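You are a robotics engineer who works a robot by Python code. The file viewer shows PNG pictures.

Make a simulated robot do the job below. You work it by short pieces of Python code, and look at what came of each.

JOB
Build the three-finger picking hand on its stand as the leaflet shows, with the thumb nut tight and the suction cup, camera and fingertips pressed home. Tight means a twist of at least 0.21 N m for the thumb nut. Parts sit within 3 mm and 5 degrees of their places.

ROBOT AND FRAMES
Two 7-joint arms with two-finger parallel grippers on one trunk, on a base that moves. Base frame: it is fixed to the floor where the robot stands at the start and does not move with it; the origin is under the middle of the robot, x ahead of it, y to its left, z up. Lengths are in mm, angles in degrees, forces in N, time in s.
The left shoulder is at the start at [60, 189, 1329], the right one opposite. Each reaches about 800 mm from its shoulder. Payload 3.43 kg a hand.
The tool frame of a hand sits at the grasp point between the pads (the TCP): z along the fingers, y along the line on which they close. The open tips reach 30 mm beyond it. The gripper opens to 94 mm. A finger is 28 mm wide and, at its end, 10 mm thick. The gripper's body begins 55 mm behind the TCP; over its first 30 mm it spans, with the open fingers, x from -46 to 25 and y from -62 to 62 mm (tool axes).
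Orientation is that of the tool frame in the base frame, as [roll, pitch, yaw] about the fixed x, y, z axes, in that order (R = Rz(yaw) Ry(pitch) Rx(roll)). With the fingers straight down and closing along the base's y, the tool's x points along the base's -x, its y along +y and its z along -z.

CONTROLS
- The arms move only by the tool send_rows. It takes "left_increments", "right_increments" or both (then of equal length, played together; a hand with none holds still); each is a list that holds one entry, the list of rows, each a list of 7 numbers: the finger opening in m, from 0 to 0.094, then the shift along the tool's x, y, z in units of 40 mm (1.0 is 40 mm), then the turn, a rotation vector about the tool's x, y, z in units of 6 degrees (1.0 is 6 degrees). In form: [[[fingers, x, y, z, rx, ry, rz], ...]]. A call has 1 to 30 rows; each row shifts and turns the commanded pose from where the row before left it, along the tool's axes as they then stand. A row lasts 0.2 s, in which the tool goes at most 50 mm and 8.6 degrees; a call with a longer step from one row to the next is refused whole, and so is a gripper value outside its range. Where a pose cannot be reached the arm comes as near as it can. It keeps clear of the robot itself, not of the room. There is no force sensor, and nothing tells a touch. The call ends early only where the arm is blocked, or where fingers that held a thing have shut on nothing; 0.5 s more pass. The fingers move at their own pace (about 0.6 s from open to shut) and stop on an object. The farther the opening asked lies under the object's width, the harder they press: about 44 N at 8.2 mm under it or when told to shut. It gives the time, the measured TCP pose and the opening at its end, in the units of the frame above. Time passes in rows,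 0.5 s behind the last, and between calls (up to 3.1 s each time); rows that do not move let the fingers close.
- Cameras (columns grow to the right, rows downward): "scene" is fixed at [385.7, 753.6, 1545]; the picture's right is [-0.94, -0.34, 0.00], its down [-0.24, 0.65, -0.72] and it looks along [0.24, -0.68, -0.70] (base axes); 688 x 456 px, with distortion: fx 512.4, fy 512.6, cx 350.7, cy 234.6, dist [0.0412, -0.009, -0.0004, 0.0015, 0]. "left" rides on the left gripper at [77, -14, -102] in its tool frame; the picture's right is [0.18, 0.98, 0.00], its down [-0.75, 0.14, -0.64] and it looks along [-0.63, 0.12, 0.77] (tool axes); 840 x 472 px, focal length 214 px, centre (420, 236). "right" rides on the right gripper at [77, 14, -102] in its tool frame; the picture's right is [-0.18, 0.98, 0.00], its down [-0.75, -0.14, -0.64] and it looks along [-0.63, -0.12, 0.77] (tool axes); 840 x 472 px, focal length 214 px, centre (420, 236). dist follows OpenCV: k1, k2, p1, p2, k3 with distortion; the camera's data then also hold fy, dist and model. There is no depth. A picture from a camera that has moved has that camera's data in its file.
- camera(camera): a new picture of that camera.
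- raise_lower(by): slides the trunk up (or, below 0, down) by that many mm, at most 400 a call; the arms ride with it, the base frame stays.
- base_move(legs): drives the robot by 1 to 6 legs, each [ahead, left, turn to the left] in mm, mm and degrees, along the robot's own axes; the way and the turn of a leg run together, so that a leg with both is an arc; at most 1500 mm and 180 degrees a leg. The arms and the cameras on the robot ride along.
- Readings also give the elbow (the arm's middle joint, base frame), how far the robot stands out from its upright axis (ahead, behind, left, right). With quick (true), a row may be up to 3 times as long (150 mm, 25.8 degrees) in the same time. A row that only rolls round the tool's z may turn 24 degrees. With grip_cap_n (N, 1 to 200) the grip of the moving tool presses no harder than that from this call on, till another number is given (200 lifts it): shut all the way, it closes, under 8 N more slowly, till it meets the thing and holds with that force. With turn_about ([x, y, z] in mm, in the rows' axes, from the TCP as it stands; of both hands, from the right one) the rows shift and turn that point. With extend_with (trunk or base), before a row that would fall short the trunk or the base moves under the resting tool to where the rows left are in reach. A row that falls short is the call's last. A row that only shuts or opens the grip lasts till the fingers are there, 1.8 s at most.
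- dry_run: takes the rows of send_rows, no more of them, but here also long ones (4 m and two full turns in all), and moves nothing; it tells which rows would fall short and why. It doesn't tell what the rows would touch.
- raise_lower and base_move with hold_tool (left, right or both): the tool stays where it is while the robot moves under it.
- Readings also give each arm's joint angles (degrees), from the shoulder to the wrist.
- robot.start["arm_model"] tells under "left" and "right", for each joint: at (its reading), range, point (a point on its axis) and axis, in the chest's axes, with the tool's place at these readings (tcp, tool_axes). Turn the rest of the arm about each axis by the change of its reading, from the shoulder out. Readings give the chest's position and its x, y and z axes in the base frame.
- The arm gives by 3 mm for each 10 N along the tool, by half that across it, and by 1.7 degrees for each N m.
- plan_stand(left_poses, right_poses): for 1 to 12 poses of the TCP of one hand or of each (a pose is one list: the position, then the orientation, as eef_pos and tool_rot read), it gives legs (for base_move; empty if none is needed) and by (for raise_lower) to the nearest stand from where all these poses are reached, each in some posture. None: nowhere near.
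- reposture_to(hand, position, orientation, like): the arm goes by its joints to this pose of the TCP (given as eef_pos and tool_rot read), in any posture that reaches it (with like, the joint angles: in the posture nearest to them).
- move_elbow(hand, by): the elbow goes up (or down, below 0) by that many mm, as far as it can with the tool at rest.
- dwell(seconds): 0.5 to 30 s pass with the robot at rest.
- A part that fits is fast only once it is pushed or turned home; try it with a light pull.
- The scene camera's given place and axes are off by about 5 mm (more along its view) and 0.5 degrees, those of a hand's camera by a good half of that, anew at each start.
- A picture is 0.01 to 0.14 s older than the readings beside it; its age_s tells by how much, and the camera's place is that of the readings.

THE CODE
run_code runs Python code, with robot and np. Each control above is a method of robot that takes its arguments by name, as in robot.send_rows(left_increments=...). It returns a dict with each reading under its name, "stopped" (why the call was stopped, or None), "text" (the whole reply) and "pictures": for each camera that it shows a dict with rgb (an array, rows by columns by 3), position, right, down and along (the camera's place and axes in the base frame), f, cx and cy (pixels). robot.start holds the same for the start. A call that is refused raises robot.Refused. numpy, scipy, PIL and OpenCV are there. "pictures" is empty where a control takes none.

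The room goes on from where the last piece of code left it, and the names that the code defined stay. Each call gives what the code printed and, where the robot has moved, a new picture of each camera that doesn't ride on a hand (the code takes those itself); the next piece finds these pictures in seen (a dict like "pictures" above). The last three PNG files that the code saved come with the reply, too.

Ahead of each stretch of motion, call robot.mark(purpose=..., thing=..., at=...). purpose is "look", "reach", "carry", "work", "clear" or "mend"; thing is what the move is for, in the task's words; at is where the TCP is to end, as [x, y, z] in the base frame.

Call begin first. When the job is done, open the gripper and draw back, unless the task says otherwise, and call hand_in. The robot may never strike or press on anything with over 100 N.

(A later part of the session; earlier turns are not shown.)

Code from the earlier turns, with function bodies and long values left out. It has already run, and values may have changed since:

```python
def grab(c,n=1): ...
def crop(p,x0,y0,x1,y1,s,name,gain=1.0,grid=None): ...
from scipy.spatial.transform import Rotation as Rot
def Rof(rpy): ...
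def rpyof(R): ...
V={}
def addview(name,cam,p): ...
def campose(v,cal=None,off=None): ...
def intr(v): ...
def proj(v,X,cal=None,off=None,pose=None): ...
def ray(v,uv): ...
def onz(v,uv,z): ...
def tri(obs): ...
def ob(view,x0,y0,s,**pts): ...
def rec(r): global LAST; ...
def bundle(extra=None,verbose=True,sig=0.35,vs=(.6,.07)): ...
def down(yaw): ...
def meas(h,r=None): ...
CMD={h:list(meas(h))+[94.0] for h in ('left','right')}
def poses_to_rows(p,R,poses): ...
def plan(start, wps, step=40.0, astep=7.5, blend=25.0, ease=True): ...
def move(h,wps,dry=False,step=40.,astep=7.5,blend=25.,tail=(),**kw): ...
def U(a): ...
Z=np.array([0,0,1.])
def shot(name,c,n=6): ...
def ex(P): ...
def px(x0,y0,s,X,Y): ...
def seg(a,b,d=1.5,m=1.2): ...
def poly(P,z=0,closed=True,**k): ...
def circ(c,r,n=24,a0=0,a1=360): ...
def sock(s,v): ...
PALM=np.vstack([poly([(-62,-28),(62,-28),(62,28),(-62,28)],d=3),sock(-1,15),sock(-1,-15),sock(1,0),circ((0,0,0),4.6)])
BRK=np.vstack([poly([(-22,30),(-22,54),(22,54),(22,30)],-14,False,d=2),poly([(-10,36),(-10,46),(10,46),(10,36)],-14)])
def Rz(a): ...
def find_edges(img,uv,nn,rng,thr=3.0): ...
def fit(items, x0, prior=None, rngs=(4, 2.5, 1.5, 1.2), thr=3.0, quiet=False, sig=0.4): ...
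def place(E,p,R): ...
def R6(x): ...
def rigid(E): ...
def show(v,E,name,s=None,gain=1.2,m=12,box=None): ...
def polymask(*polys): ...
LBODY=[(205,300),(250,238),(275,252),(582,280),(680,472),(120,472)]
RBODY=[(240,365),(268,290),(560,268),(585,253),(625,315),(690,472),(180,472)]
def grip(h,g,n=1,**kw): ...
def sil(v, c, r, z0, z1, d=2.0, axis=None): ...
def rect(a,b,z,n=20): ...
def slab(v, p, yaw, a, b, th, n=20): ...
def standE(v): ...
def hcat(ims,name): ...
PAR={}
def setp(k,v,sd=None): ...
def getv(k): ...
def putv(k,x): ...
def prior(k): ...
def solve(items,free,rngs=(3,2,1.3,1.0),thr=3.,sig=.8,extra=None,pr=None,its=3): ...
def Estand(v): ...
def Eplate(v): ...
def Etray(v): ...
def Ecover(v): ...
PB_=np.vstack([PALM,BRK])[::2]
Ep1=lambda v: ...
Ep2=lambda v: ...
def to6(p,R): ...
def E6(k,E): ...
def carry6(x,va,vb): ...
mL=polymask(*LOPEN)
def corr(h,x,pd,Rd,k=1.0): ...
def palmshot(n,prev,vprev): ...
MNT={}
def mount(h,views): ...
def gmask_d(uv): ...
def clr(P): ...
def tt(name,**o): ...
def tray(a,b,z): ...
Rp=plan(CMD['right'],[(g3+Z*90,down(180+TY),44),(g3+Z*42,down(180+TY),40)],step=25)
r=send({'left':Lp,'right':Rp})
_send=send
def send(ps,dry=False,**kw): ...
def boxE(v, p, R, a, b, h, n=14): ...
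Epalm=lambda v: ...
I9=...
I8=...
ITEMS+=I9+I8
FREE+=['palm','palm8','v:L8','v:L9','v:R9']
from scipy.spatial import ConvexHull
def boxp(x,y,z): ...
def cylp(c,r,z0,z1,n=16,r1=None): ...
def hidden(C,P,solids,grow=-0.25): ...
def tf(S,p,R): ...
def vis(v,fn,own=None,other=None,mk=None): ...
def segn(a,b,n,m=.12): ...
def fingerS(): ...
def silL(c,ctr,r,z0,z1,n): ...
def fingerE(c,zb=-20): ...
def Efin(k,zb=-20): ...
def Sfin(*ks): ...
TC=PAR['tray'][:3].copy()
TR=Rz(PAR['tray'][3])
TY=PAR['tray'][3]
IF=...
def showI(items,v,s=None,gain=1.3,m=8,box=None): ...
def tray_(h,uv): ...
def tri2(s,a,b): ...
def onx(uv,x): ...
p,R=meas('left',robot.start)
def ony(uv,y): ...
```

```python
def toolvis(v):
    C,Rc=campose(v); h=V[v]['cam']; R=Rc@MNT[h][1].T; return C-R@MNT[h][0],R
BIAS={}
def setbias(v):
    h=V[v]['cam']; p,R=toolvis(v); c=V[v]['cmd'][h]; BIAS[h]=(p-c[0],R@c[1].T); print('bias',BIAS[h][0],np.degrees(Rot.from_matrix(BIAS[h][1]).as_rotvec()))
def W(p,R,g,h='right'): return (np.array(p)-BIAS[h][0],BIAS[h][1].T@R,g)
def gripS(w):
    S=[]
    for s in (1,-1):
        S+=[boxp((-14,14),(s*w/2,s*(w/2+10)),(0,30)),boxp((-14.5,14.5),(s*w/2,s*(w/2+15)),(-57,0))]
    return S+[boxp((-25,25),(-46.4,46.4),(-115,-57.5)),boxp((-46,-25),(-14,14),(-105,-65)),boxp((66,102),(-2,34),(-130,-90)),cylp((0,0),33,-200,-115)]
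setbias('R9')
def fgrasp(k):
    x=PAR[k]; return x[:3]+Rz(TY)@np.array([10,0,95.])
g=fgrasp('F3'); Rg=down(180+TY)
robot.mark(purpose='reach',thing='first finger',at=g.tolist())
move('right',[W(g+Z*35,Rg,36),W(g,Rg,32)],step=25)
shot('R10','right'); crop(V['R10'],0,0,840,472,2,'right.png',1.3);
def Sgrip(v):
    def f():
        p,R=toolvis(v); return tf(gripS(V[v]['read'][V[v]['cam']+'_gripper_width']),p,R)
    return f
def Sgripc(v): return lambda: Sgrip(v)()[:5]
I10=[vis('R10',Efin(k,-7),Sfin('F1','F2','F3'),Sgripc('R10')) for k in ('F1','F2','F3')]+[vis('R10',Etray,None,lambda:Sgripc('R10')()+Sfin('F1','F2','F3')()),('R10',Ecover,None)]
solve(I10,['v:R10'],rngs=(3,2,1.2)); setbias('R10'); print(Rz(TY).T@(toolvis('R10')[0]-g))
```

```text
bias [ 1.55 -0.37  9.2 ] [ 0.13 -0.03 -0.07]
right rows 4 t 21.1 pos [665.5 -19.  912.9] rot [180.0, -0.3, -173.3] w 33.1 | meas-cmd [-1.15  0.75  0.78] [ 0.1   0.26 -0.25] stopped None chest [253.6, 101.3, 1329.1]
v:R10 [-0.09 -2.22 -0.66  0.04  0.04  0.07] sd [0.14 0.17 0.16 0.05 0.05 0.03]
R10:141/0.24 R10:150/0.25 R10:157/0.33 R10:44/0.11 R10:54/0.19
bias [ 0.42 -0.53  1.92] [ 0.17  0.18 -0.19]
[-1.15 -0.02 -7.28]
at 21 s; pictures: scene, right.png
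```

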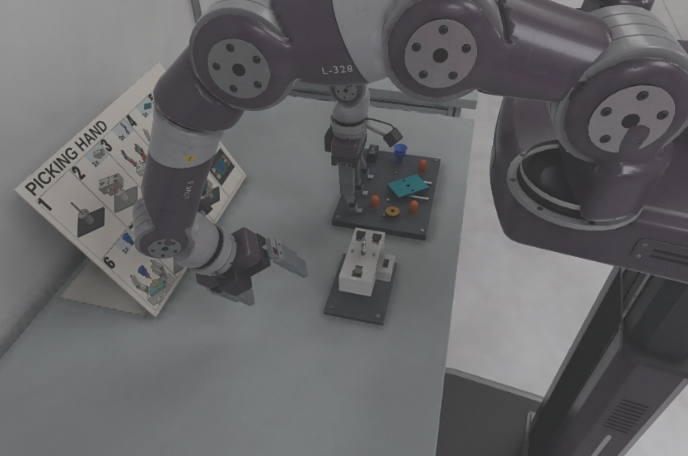

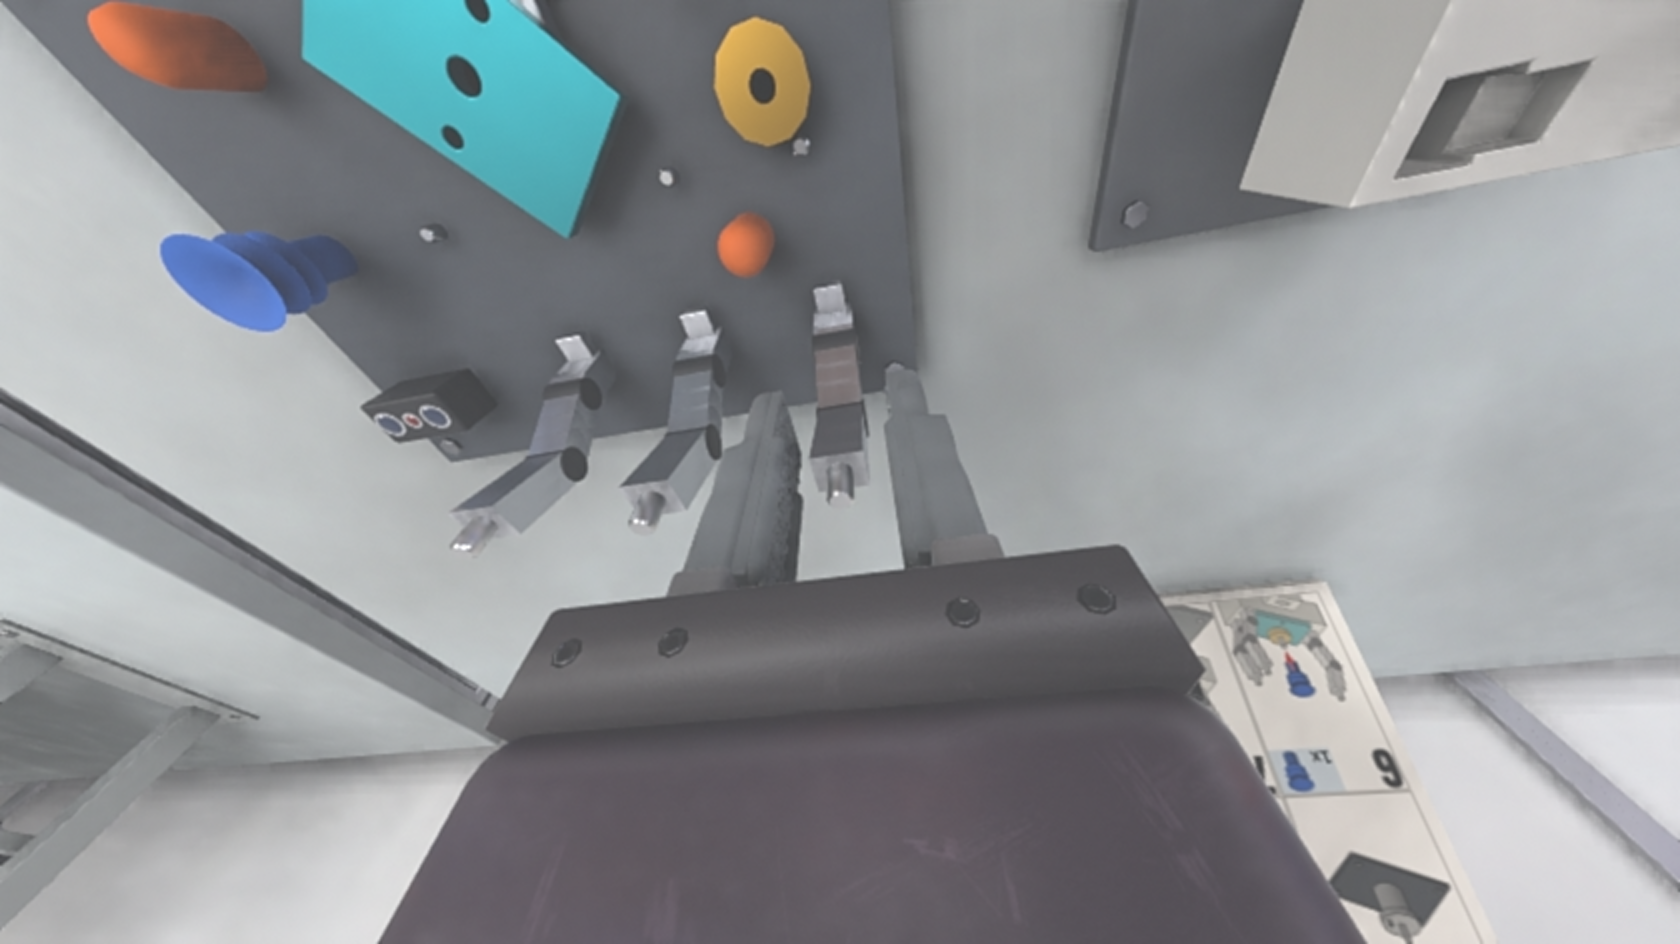

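```python
from scipy.spatial import cKDTree
def surf(S,d=3.):
    out=[]
    for s in S:
        h=ConvexHull(s)
        for t in h.simplices:
            a,b,c=s[t]; n=int(max(np.linalg.norm(b-a),np.linalg.norm(c-a),np.linalg.norm(c-b))/d)+1
            i,j=np.mgrid[0:n+1,0:n+1]; m=i+j<=n
            out.append(a+np.outer(i[m]/n,b-a)+np.outer(j[m]/n,c-a))
    P=np.vstack(out); _,k=np.unique(np.round(P/(d*.6)),axis=0,return_index=True); return P[k]
def palmf(u,v,z): return PAR['palm'][:3]+Rz(PAR['palm'][3])@np.array([u,v,z],float)
def Spalm(): return tf([boxp((-62,62),(-28,28),(-36,0)),boxp((-22,22),(28,54),(-36,-14)),cylp((0,0),4,0,35),cylp((0,19),2.5,0,6),cylp((0,-19),2.5,0,6)],PAR['palm'][:3],Rz(PAR['palm'][3]))
LT=cKDTree(surf(Sgrip('L9')(),4))
def clearance(poses,trees,held=None):
    o={k:[] for k in trees}
    for p,R,g in poses:
        P=surf(gripS(max(g,held[1] if held else 0))+(held[0] if held else []),5)@R.T+p
        for k,t in trees.items(): o[k].append(t.query(P)[0].min())
    for k in o: print(k,np.round(o[k]).astype(int))
def inhand(k,v):
    p,R=toolvis(v); x=PAR[k]; return R.T@(x[:3]-p),R.T@R6(x)
def toolfor(ih,pd,Rd):
    R=Rd@ih[1].T; return pd-R@ih[0],R
grip('right',0)
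shot('R11','right')
setp('G',PAR['F3'],[2,2,2,1.5,1.5,1.5])
I=[vis('R11',Efin(k,-7),Sfin('F1','F2','G'),Sgripc('R11')) for k in ('F1','F2','G')]+[vis('R11',Etray,None,lambda:Sgripc('R11')()+Sfin('F1','F2','F3')()),('R11',Ecover,None)]
solve(I,['v:R11','G'],rngs=(3,2,1.2)); setbias('R11')
ih=inhand('G','R11'); print(ih[0],rpyof(ih[1]))
PY=PAR['palm'][3]
pt,Rt=toolfor(ih,palmf(48,0,26),Rz(PY))
c=CMD['right']
wps=[(c[0]+Z*45,c[1],0),W([640,110,pt[2]+8],down(245),0),W(pt+np.array([22,-8,14]),down(273),0),W(pt,Rt,0)]
ps=plan(c,wps,blend=22)
clearance(ps,{'left':LT,'palm':cKDTree(surf(Spalm()))},(tf(fingerS(),*ih),16))
send({'right':ps},dry=True)
```

```text
right rows 1 t 21.8 pos [665.5 -18.7 913. ] rot [180.0, -0.3, -173.3] w 15.2 | meas-cmd [-1.15  1.05  0.88] [ 0.1   0.26 -0.25] stopped None chest [253.7, 101.3, 1329.1]
v:R11 [-0.06 -2.3  -0.51  0.06  0.03  0.09] sd [0.15 0.2  0.19 0.05 0.05 0.04]
G [658.49 -21.25 826.08  -0.54  -2.46   6.  ] sd [0.43 0.16 1.33 0.18 0.67 0.74]
R11:137/0.23 R11:162/0.27 R11:94/0.28 R11:45/0.12 R11:55/0.16
bias [ 0.44 -0.26  1.77] [ 0.16  0.24 -0.21]
[ 8.28 -0.32 87.85] [ 179.15    2.66 -179.28]
left [233 230 219 206 195 184 169 157 147 134 120 100  78  60  58  62]
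palm [112 114 107  96  82  68  53  40  29  19  17  14  10  16  10   4]
every row is in reach
at 22 s; pictures: scene
```

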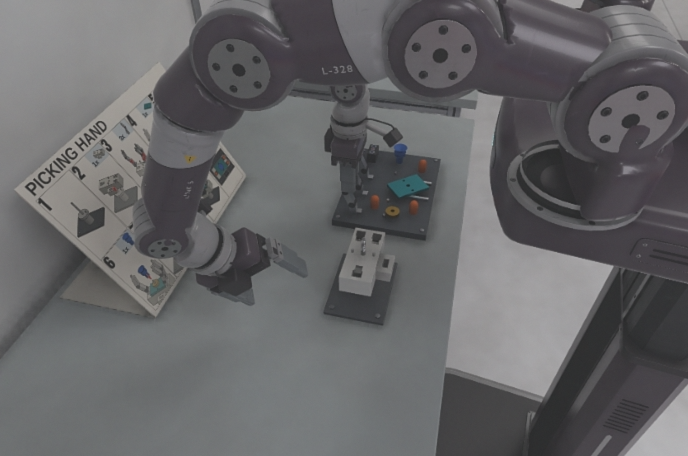

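```python
hcat([showI(I10,'R10',7,1.4,box=(380,130,465,265)),showI(I,'R11',7,1.4,box=(380,130,465,265)),crop(V['R11'],380,130,465,265,7,None,1.4)],'a.png')
```

```text
at 22 s; pictures: a.png
```

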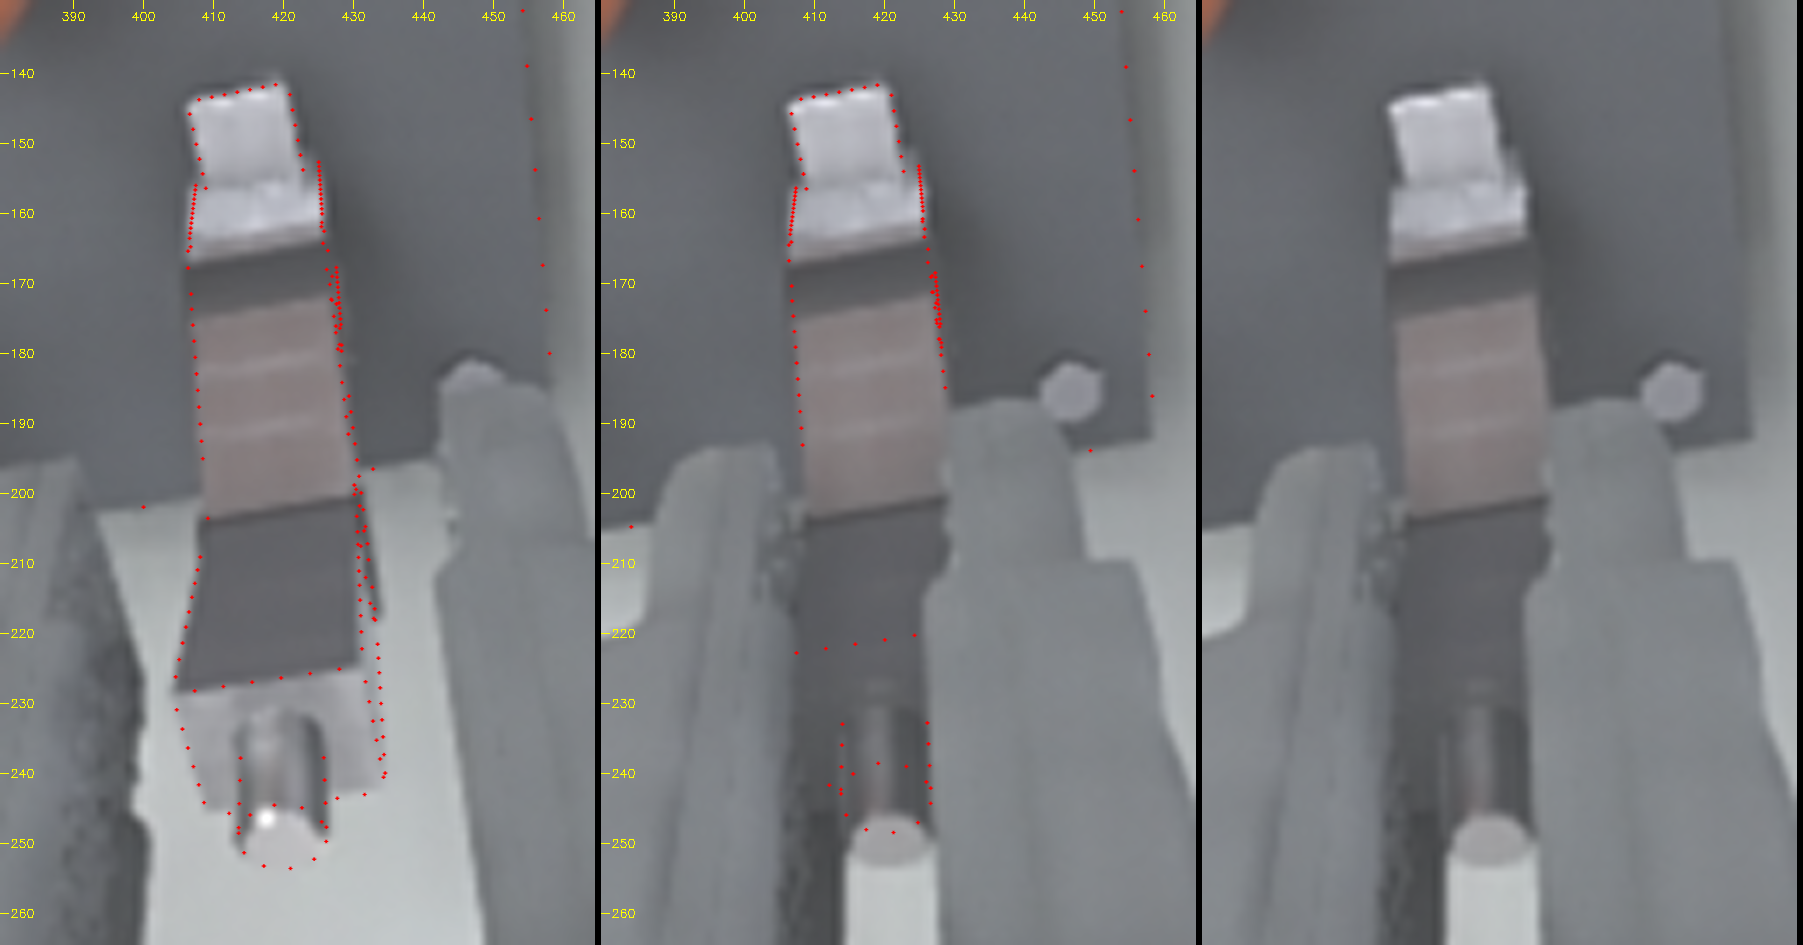

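```python
PAR['G']=PAR['F3'].copy(); ih=inhand('G','R11'); print(ih[0],rpyof(ih[1]))
pt,Rt=toolfor(ih,palmf(48,0,26),Rz(PY))
c=CMD['right']
wps=[(c[0]+Z*45,c[1],0),W([648,110,pt[2]+14],down(245),0),W(pt+np.array([22,-6,18]),down(273),0),W(pt,Rt,0)]
robot.mark(purpose='carry',thing='first finger',at=(pt-Z*26).tolist())
move('right',wps,blend=22)
def shots(n):
    shot(f'L{n}','left');shot(f'R{n}','right');shot(f'S{n}','scene')
shots(12)
crop(V['L12'],400,0,840,300,4,'left.png',1.1);crop(V['R12'],240,0,600,300,4,'right.png',1.3);
```

```text
[ 8.5  -0.36 87.61] [179.86   0.17 179.96]
right rows 16 t 25.5 pos [ 566.5  216.6 1013.3] rot [-179.8, -0.6, -83.0] w 15.1 | meas-cmd [-0.47 -0.29  3.14] [-0.23 -0.15 -0.12] stopped None chest [253.4, 102.6, 1329.0]
at 26 s; pictures: scene, left.png, right.png
```

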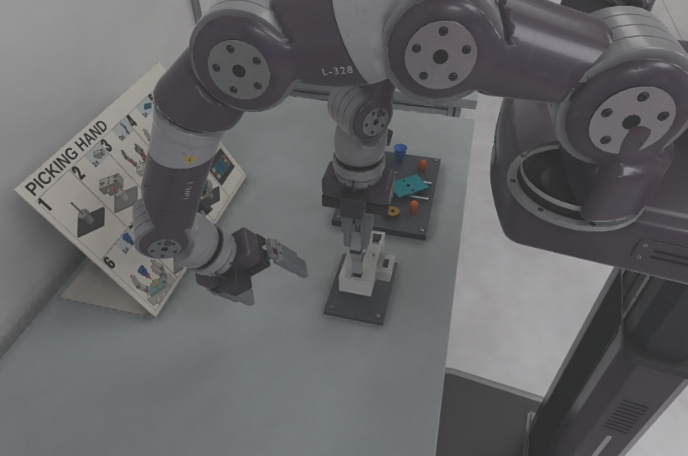

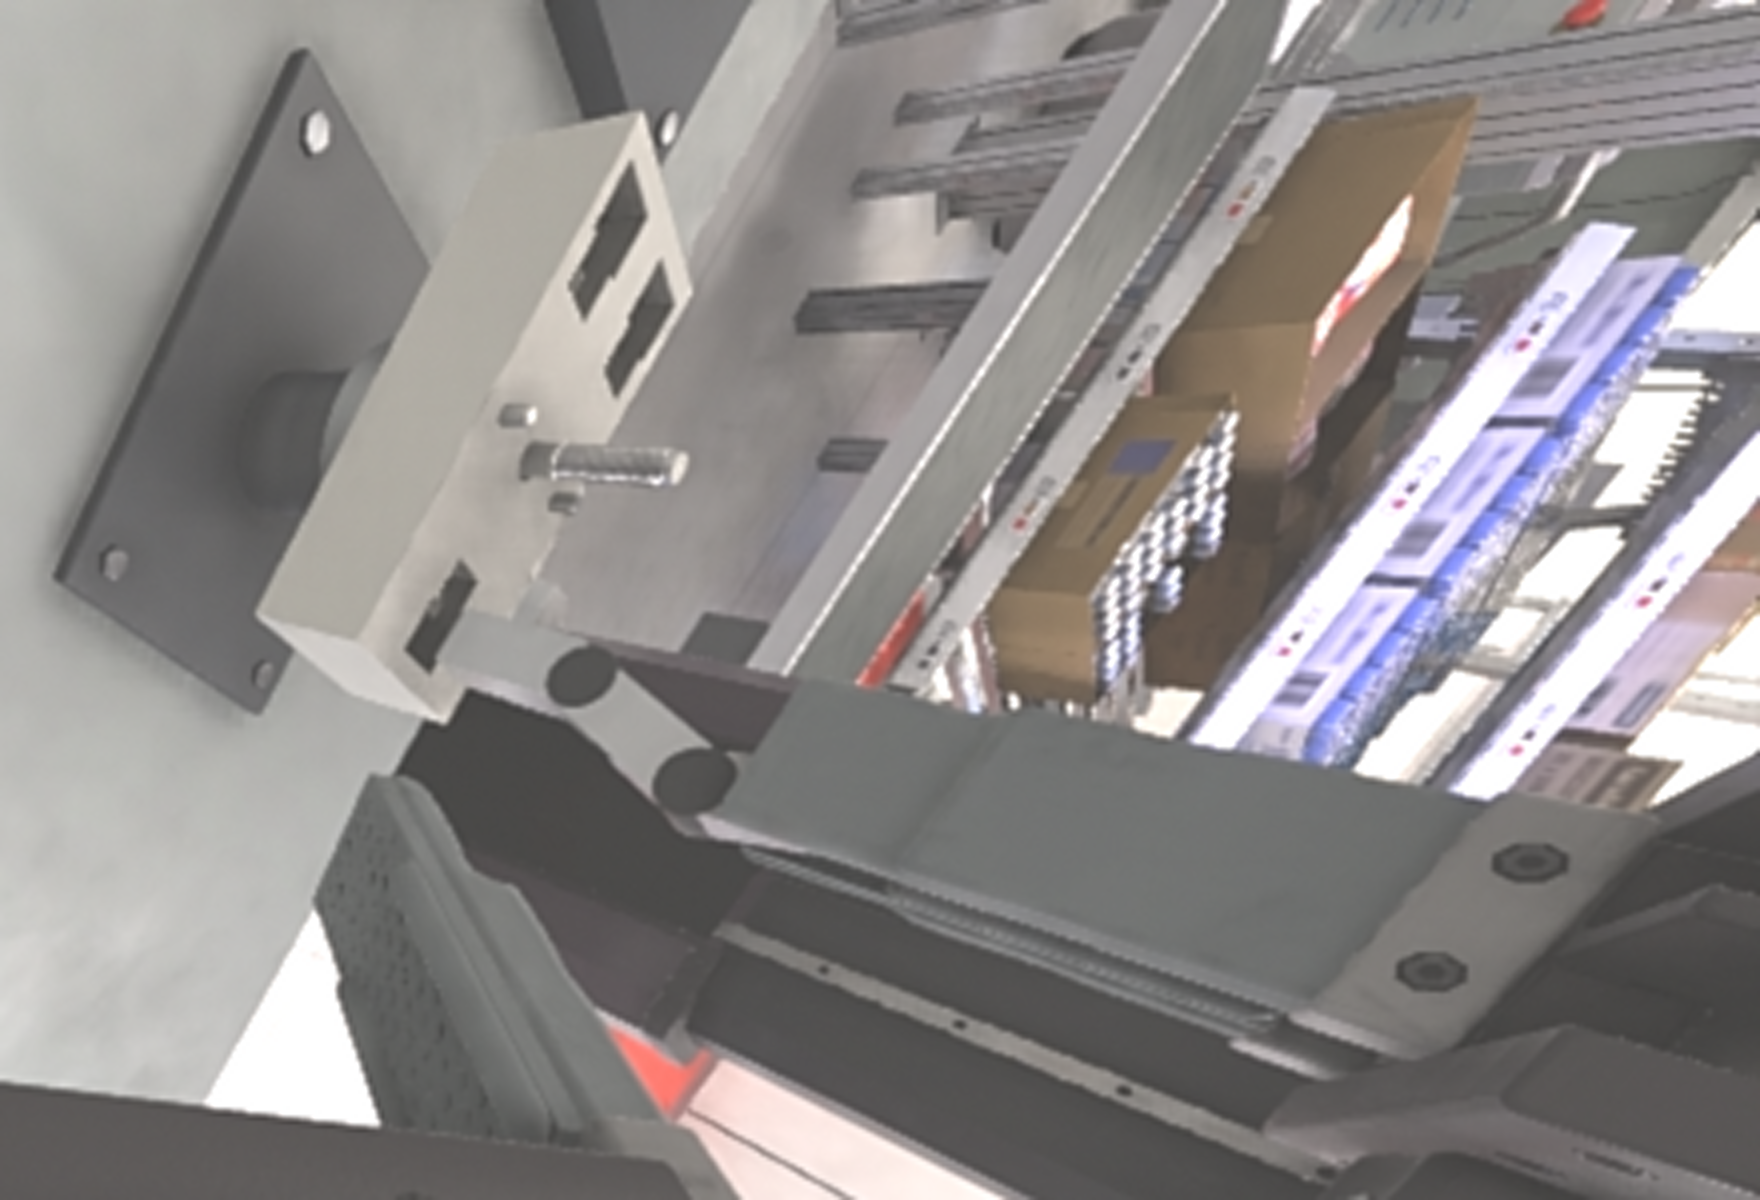

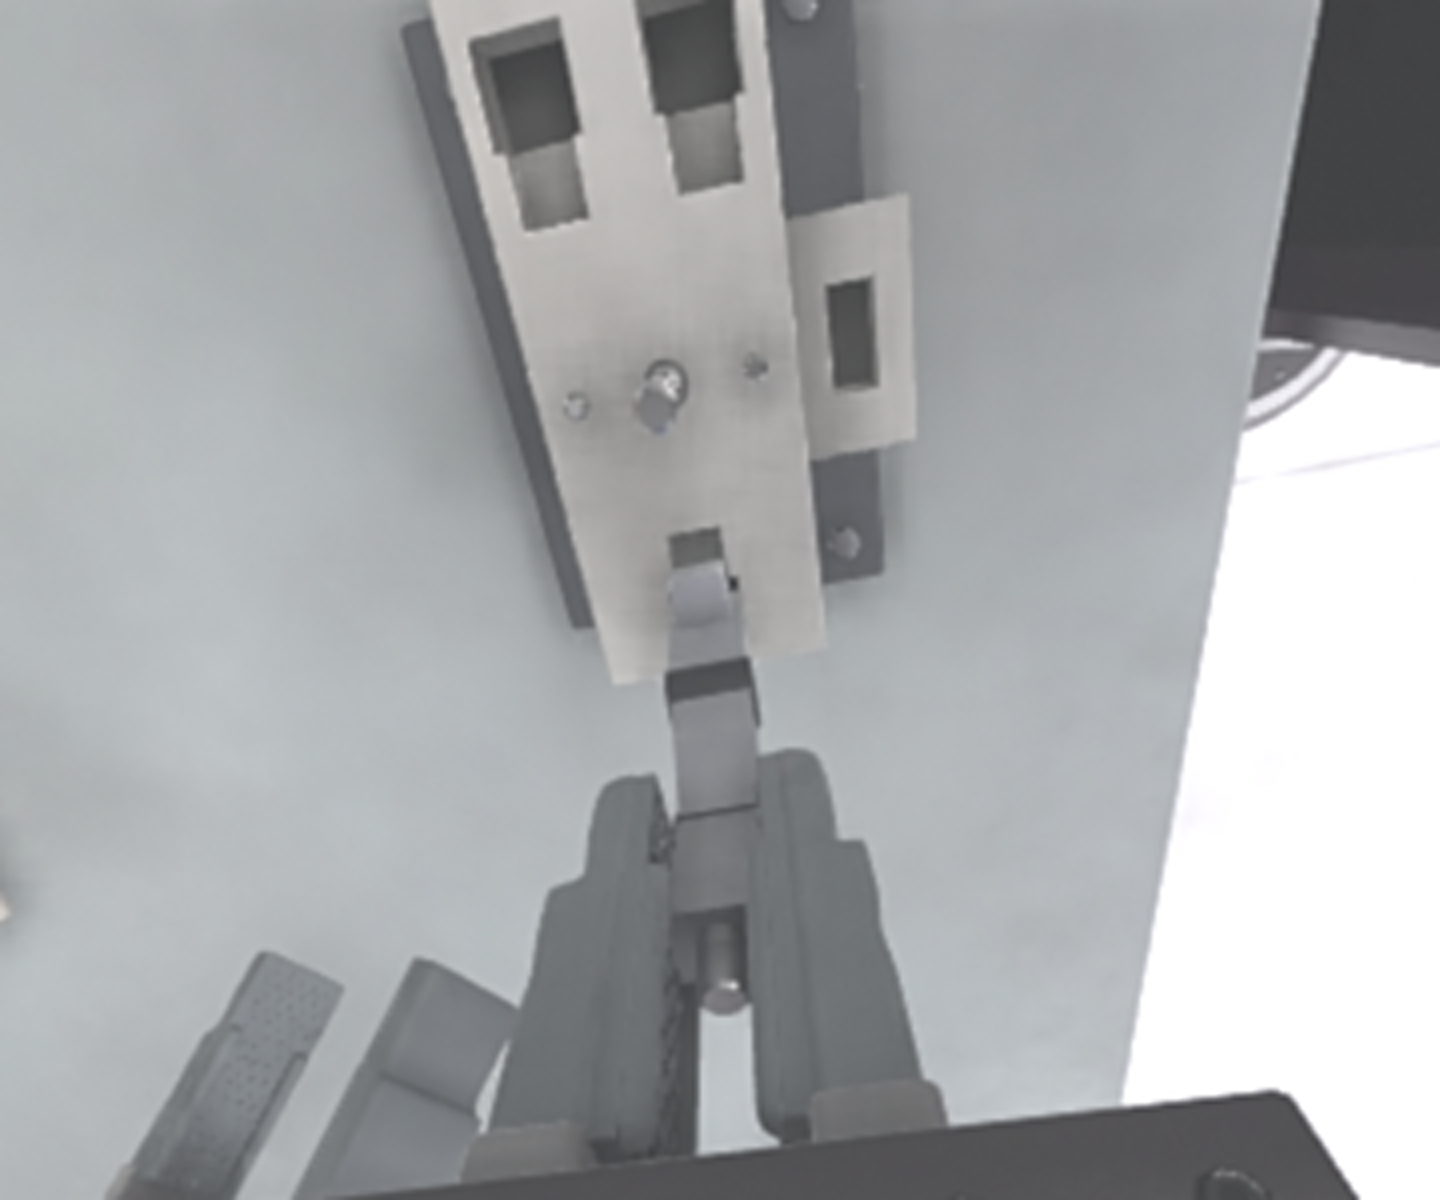

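```python
PLACED=[]   # functions giving solids of parts already on the palm
def Splaced(): return sum([f() for f in PLACED],[])
PALM2=np.vstack([PALM[:-24][::2],BRK[::2]])
Epalm=lambda v: np.vstack([place(PALM2,PAR['palm'][:3],Rz(PAR['palm'][3])),boxE(v,PAR['palm'][:3],Rz(PAR['palm'][3]),62,28,36)])
def static_items(n,held=lambda:[]):
    L,R_,S=f'L{n}',f'R{n}',f'S{n}'; I=[]
    for v,m in ((L,mL),(R_,polymask(RBODY))):
        oth=lambda: Sgripc(R_)()+held()+Splaced()
        I+=[vis(v,Epalm,Spalm,oth,m),vis(v,Eplate,None,lambda:oth()+Spalm(),m)]
    return I
def inpalm(x):
    R=Rz(PAR['palm'][3]); return to6(R.T@(x[:3]-PAR['palm'][:3]),R.T@R6(x))
def fingerfit(n,k,x0,vprev,shape=False):
    L,R_,S=f'L{n}',f'R{n}',f'S{n}'
    setp(k,carry6(x0,vprev,R_),[2,2,2,1.5,1.5,1])
    I=static_items(n,Sfin(k))
    solve(I,['v:'+L,'v:'+R_],rngs=(4,2.5,1.5),its=2,pr=[])
    setp(k,carry6(x0,vprev,R_),[1.5,1.5,1.5,1,1,.7]); print('pred',inpalm(PAR[k]))
    J=[vis(v,Efin(k),Sfin(k),lambda:Sgripc(R_)()+Splaced(),m) for v,m in ((L,mL),(R_,None))]
    solve(I+J,[k,'palm','v:'+L,'v:'+R_],rngs=(2,1.3,1.0),its=2,pr=[k,'palm'])
    y=inpalm(PAR[k]); print('in palm',y,'root',y[:3]-20*R6(y)[:,2]); setbias(R_)
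    return I,J
I12,J12=fingerfit(12,'A',PAR['G'],'R11')
hcat([showI(J12,'L12',8,1.1,20),showI(J12,'R12',6,1.3,20)],'a.png')
```

```text
L12:178/0.17 L12:87/0.05 R12:172/0.14 R12:51/0.10
pred [49.7   0.61 27.07 -0.28  0.37  0.27]
A [567.76 209.1  924.56  -1.09  -0.25  97.05] sd [0.21 0.24 0.32 0.23 0.17 0.48]
palm [574.63 160.5  898.36  96.83] sd [0.16 0.2  0.23 0.11]
L12:175/0.14 L12:87/0.06 R12:165/0.14 R12:51/0.09 L12:76/0.32 R12:90/0.24
in palm [49.07  1.05 26.2  -0.12  1.11  0.22] root [48.68  1.01  6.2 ]
bias [-0.62  2.04  2.65] [-0.18 -0.05  0.02]
at 26 s; pictures: a.png
```

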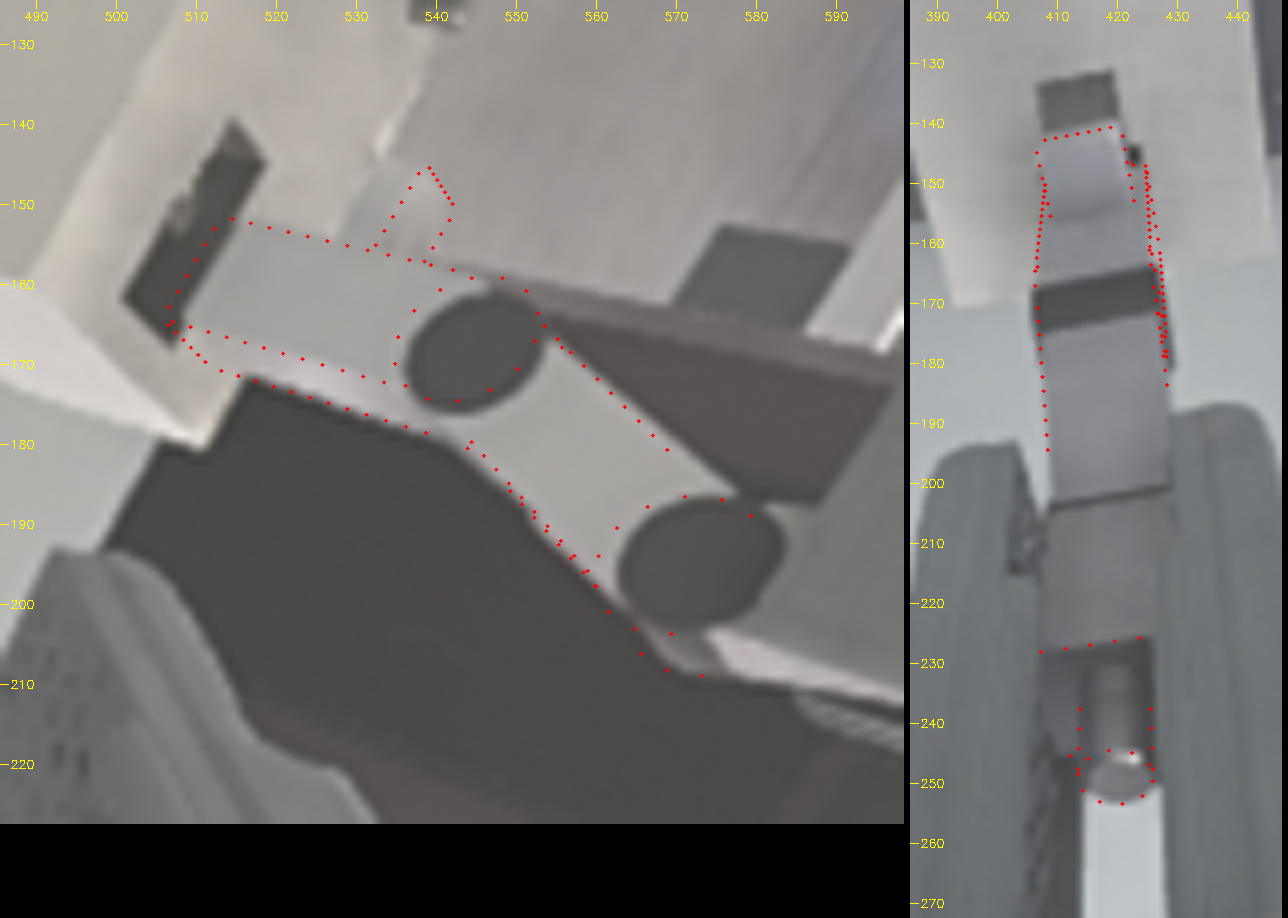

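```python
setp('fs',[18.5,18,16.2,51,9,89,7.5,8.3,3.5,100.6,6.1],[1,3,2,3,2,2,1,.5,.5,2,.5])
setp('fz',[-19.],[2])
def Efin(k,zb=None):
    def fn(v):
        x=PAR[k]; R=R6(x); E=fingerE(R.T@(campose(v)[0]-x[:3]),-20 if zb is None else zb)
        if zb is None: E[:,2]=np.where(E[:,2]<0,E[:,2]*PAR['fz'][0]/-20,E[:,2])
        return place(E,x[:3],R)
    return fn
IF=[vis(v,Efin(k,-7),Sfin('F1','F2','F3'),Sgripc('R10') if v=='R10' else None) for k in ('F1','F2','F3') for v in ('R9','L1','S0','R10')]
J12=[vis(v,Efin('A'),Sfin('A'),Sgripc('R12'),m) for v,m in (('L12',mL),('R12',None))]
setp('A',carry6(PAR['G'],'R11','R12'),[1.5,1.5,1.5,1,1,.7])
exA=lambda: (PAR['A']-carry6(PAR['F3'],'R10','R12'))/np.array([.2,.2,.2,.15,.15,.3])
solve(IF+I12+J12+I10[-2:],['fs','fz','F1','F2','F3','A','v:R10','v:L12','v:R12'],rngs=(2,1.5,1.0,1.0),its=2,extra=exA)
y=inpalm(PAR['A']); print('in palm',y,'root',y[:3]-20*R6(y)[:,2])
hcat([showI(J12,'L12',8,1.1,10),showI(IF,'R10',5,1.3,6)],'a.png')
```

```text
fs [ 18.74  16.73  16.22  50.22   8.92  89.22   7.35   7.9    3.72 100.93   6.1 ] sd [0.13 0.3  0.18 0.29 0.27 0.28 0.1  0.09 0.07 0.31 0.09]
fz [-17.97] sd [0.48]
F1 [ 672.38 -140.38  826.36   -0.17    0.2     6.86] sd [0.16 0.24 0.32 0.18 0.19 0.36]
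F2 [665.22 -80.91 826.29  -0.2    0.2    7.01] sd [0.15 0.15 0.29 0.14 0.19 0.35]
F3 [658.18 -21.36 826.29  -0.14   0.16   6.75] sd [0.14 0.09 0.25 0.09 0.18 0.29]
A [567.78 209.45 925.16  -0.46  -0.38  97.12] sd [0.14 0.17 0.27 0.21 0.12 0.34]
v:R10 [-0.03 -2.09 -0.62  0.06  0.03  0.07] sd [0.15 0.19 0.18 0.06 0.05 0.04]
v:L12 [-0.08  0.64 -0.84  0.05  0.05  0.06] sd [0.31 0.3  0.29 0.06 0.06 0.06]
v:R12 [ 0.36 -0.97 -0.43  0.05  0.03  0.04] sd [0.24 0.27 0.23 0.06 0.06 0.06]
R9:136/0.16 L1:136/0.22 S0:135/0.21 R10:139/0.21 R9:144/0.16 L1:144/0.22 S0:122/0.22 R10:145/0.21 R9:155/0.23 L1:157/0.25 S0:149/0.22 R10:150/0.27 L12:176/0.14 L12:87/0.06 R12:166/0.14 R12:51/0.08 L12:81/0.44 R12:89/0.27 R10:44/0.13 R10:55/0.17
in palm [49.41  0.98 26.8  -0.32  0.51  0.29] root [49.23  0.87  6.8 ]
at 26 s; pictures: a.png
```

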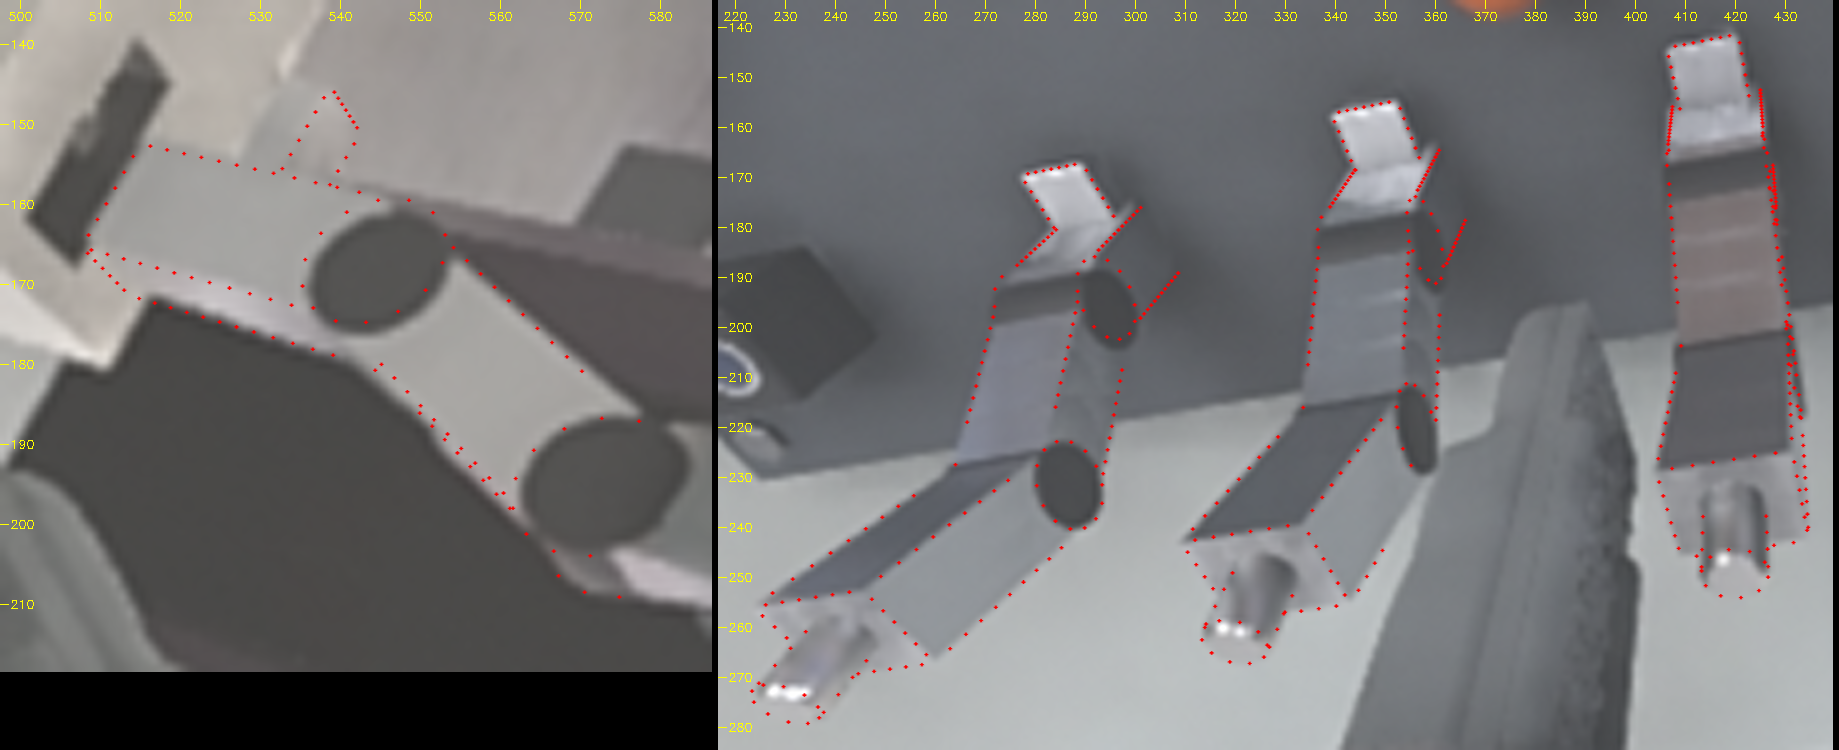

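```python
PY=PAR['palm'][3]
c=corr('right',PAR['A'],palmf(48,0,20.0),Rz(PY),0.6)
send({'right':[c]})
shots(13)
I13,J13=fingerfit(13,'A',PAR['A'].copy(),'R12')
hcat([showI(J13+I13,'L13',12,1.2,box=(485,130,555,190)),crop(V['L13'],485,130,555,190,12,None,1.2)],'a.png')
```

```text
right rows 1 t 26.3 pos [ 568.3  216.1 1004.5] rot [180.0, -0.2, -83.0] w 15.1 | meas-cmd [-0.17  0.91  1.1 ] [-0.13 -0.13  0.05] stopped None chest [253.5, 102.6, 1329.0]
L13:169/0.17 L13:87/0.06 R13:174/0.17 R13:51/0.09
pred [48.56 -0.64 19.39 -0.15 -0.02  0.27]
A [569.48 208.55 916.96  -0.38  -0.19  96.91] sd [0.21 0.24 0.3  0.22 0.15 0.47]
palm [574.6  160.33 898.28  96.86] sd [0.16 0.2  0.23 0.11]
L13:164/0.17 L13:87/0.05 R13:169/0.17 R13:51/0.09 L13:88/0.35 R13:86/0.25
in palm [48.5  -0.68 18.68 -0.15  0.4   0.06] root [48.36 -0.73 -1.32]
bias [-0.08  2.11  2.1 ] [ 0.06 -0.05  0.18]
at 26 s; pictures: scene, a.png
```

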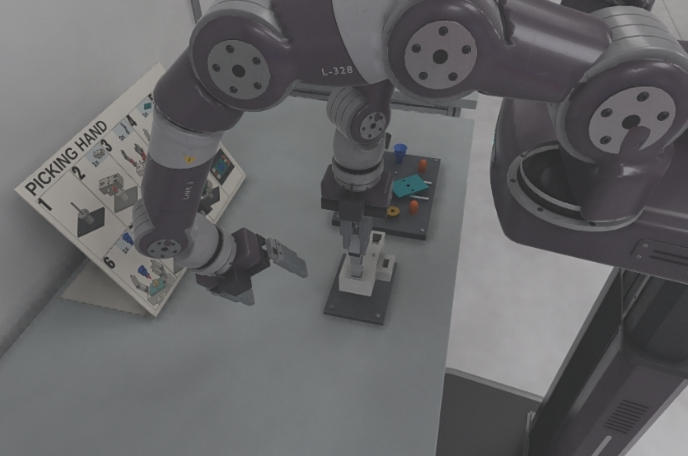

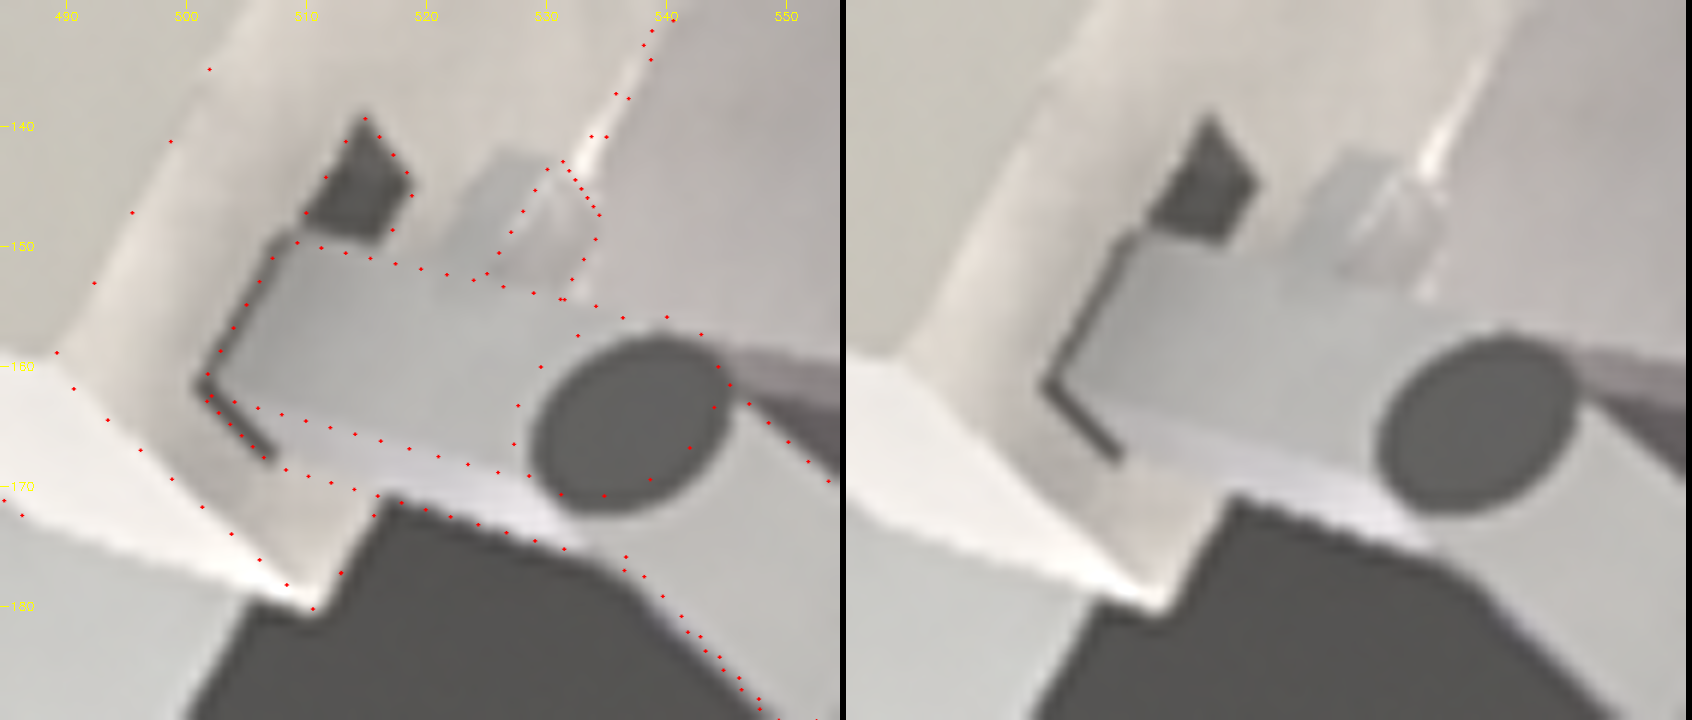

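```python
def pdir(u,v,z): return Rz(PAR['palm'][3])@np.array([u,v,z],float)
def steps(ds,h='right',g=None,**kw):
    c=CMD[h]; return send({h:[(c[0]+pdir(*d),c[1],c[2] if g is None else g) for d in ds]},**kw)
steps([(-.4,.6,0),(-.4,.6,-2),(-.4,.6,-5.5)])
shots(14)
I14,J14=fingerfit(14,'A',PAR['A'].copy(),'R13')
y=inpalm(PAR['A'])
if y[2]<15:
    d=y[2]+1.2
    steps([(0,0,-3),(0,0,-8),(0,0,-d+2),(0,0,-d)])
    shots(15)
    I15,J15=fingerfit(15,'A',PAR['A'].copy(),'R14')
    hcat([crop(V['L15'],470,110,590,220,7,None,1.2),crop(V['R15'],360,100,480,220,7,None,1.2)],'a.png')
```

```text
right rows 3 t 27.7 pos [567.6 215.4 999.2] rot [-179.9, 0.3, -83.0] w 15.1 | meas-cmd [-0.33  0.68  1.3 ] [ 0.37 -0.17  0.05] stopped None chest [253.4, 103.0, 1329.0]
L14:166/0.22 L14:87/0.14 R14:162/0.25 R14:49/0.11
pred [48.59  0.53 13.07 -0.34  0.02 -0.07]
A [568.07 207.4  911.1   -0.4   -0.29  96.86] sd [0.21 0.26 0.31 0.25 0.15 0.48]
palm [574.47 159.58 898.29  97.48] sd [0.16 0.21 0.22 0.11]
L14:160/0.15 L14:87/0.04 R14:161/0.15 R14:50/0.07 L14:73/0.29 R14:87/0.28
in palm [48.25  0.12 12.81 -0.23  0.44 -0.62] root [48.1   0.04 -7.19]
bias [-1.09  1.2   2.08] [ 0.43 -0.22  0.18]
right rows 4 t 28.7 pos [566.8 215.3 985.8] rot [-180.0, 0.1, -82.8] w 15.1 | meas-cmd [-1.13  0.58  1.91] [ 0.16 -0.09  0.25] stopped None chest [253.3, 102.8, 1329.1]
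L15:163/0.14 L15:87/0.06 R15:154/0.15 R15:49/0.10
pred [48.3   0.32 -0.15 -0.13  0.66 -0.62]
A [567.63 207.25 898.46  -0.81  -0.06  96.75] sd [0.2  0.26 0.32 0.25 0.15 0.51]
palm [574.48 159.79 898.42  97.51] sd [0.15 0.21 0.22 0.11]
L15:158/0.17 L15:87/0.06 R15:150/0.15 R15:49/0.08 L15:68/0.33 R15:85/0.26
in palm [47.95  0.58  0.04  0.05  0.81 -0.76] root [ 47.66   0.6  -19.96]
bias [-1.19  1.8   3.2 ] [ 0.2  -0.14  0.2 ]
at 29 s; pictures: scene, a.png
```

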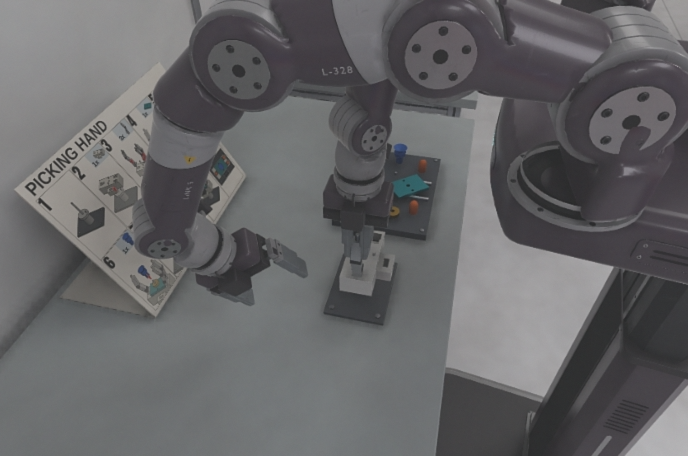

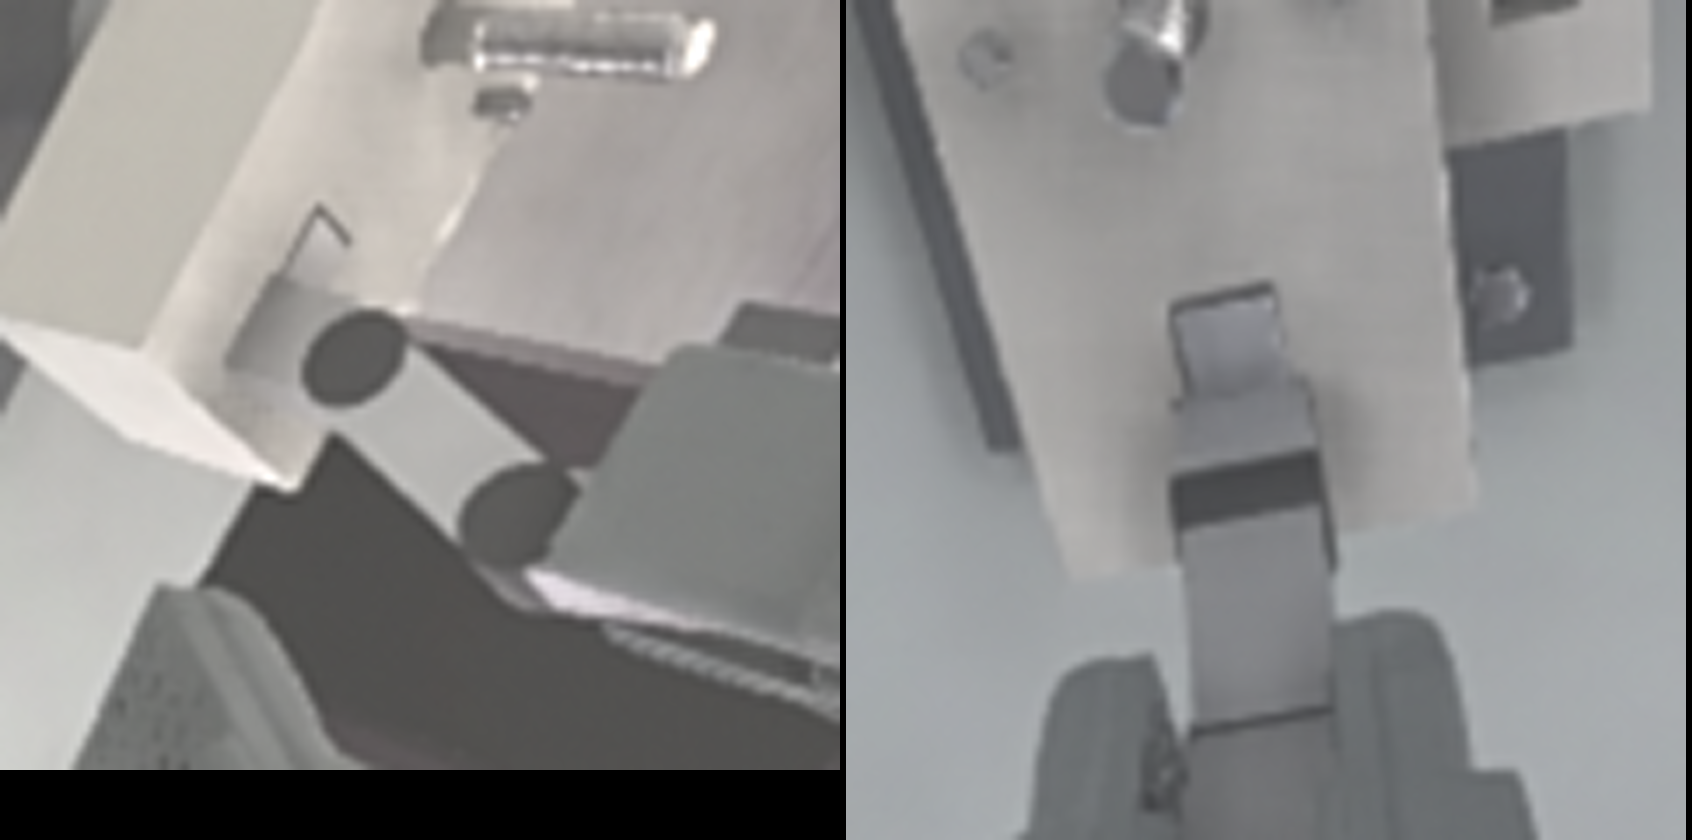

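```python
PLACED.append(Sfin('A'))
robot.mark(purpose='clear',thing='first finger',at=(CMD['right'][0]+Z*60).tolist())
grip('right',34)
c=CMD['right']; setbias('R11')
g=fgrasp('F2'); Rg=down(180+TY)
ps=plan(c,[(c[0]+Z*62,c[1],34),W([620,70,1040],down(232),34),W(g+Z*70,Rg,34),W(g,Rg,34)],blend=20)
clearance(ps,{'left':LT,'A':cKDTree(surf(Splaced())),'F':cKDTree(surf(Sfin('F1','F2')()))})
robot.mark(purpose='reach',thing='second finger',at=g.tolist())
send({'right':ps})
def trayloc(v,fs,cover=True,**kw):
    I=[vis(v,Efin(k,-7),Sfin(*fs),Sgripc(v)) for k in fs]+[vis(v,Etray,None,lambda:Sgripc(v)()+Sfin(*fs)(),polymask(RBODY))]+([('%s'%v,Ecover,None)] if cover else [])
    solve(I,['v:'+v],rngs=(4,2.5,1.5,1.0),its=2); setbias(v); return I
shots(16); trayloc('R16',['F1','F2']); print(Rz(TY).T@(toolvis('R16')[0]-g))
crop(V['R16'],200,0,640,300,3,'right.png',1.3); crop(V['L16'],440,0,740,260,4,'left.png',1.1);
```

```text
right rows 1 t 29.9 pos [567.5 214.6 983.6] rot [179.9, -0.1, -83.4] w 34.1 | meas-cmd [-0.43 -0.12 -0.29] [-0.05 -0.02 -0.35] stopped None chest [253.4, 102.5, 1329.0]
bias [ 0.44 -0.26  1.77] [ 0.16  0.24 -0.21]
left [ 53  64  75  91 110 130 144 159 176 194 211 227 243 261 282 288 289 290]
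A [  8  11  17  23  39  59  79 100 123 146 170 194 218 238 257 259 253 248]
F [264 282 289 265 240 216 192 169 146 122  98  75  56  42  32  14   9   9]
right rows 18 t 33.9 pos [674.8 -79.4 919.6] rot [-179.6, 0.1, -173.2] w 34.1 | meas-cmd [0.1  0.06 0.08] [-0.22  0.09 -0.29] stopped None chest [252.6, 101.3, 1329.0]
v:R16 [ 0.05 -0.65  0.58 -0.03  0.01  0.03] sd [0.15 0.19 0.17 0.06 0.05 0.04]
R16:141/0.19 R16:151/0.24 R16:51/0.11 R16:42/0.20
bias [ 0.3  -0.79  1.79] [-0.06  0.1  -0.2 ]
[-0.21 -0.51  0.02]
at 34 s; pictures: scene, right.png, left.png
```

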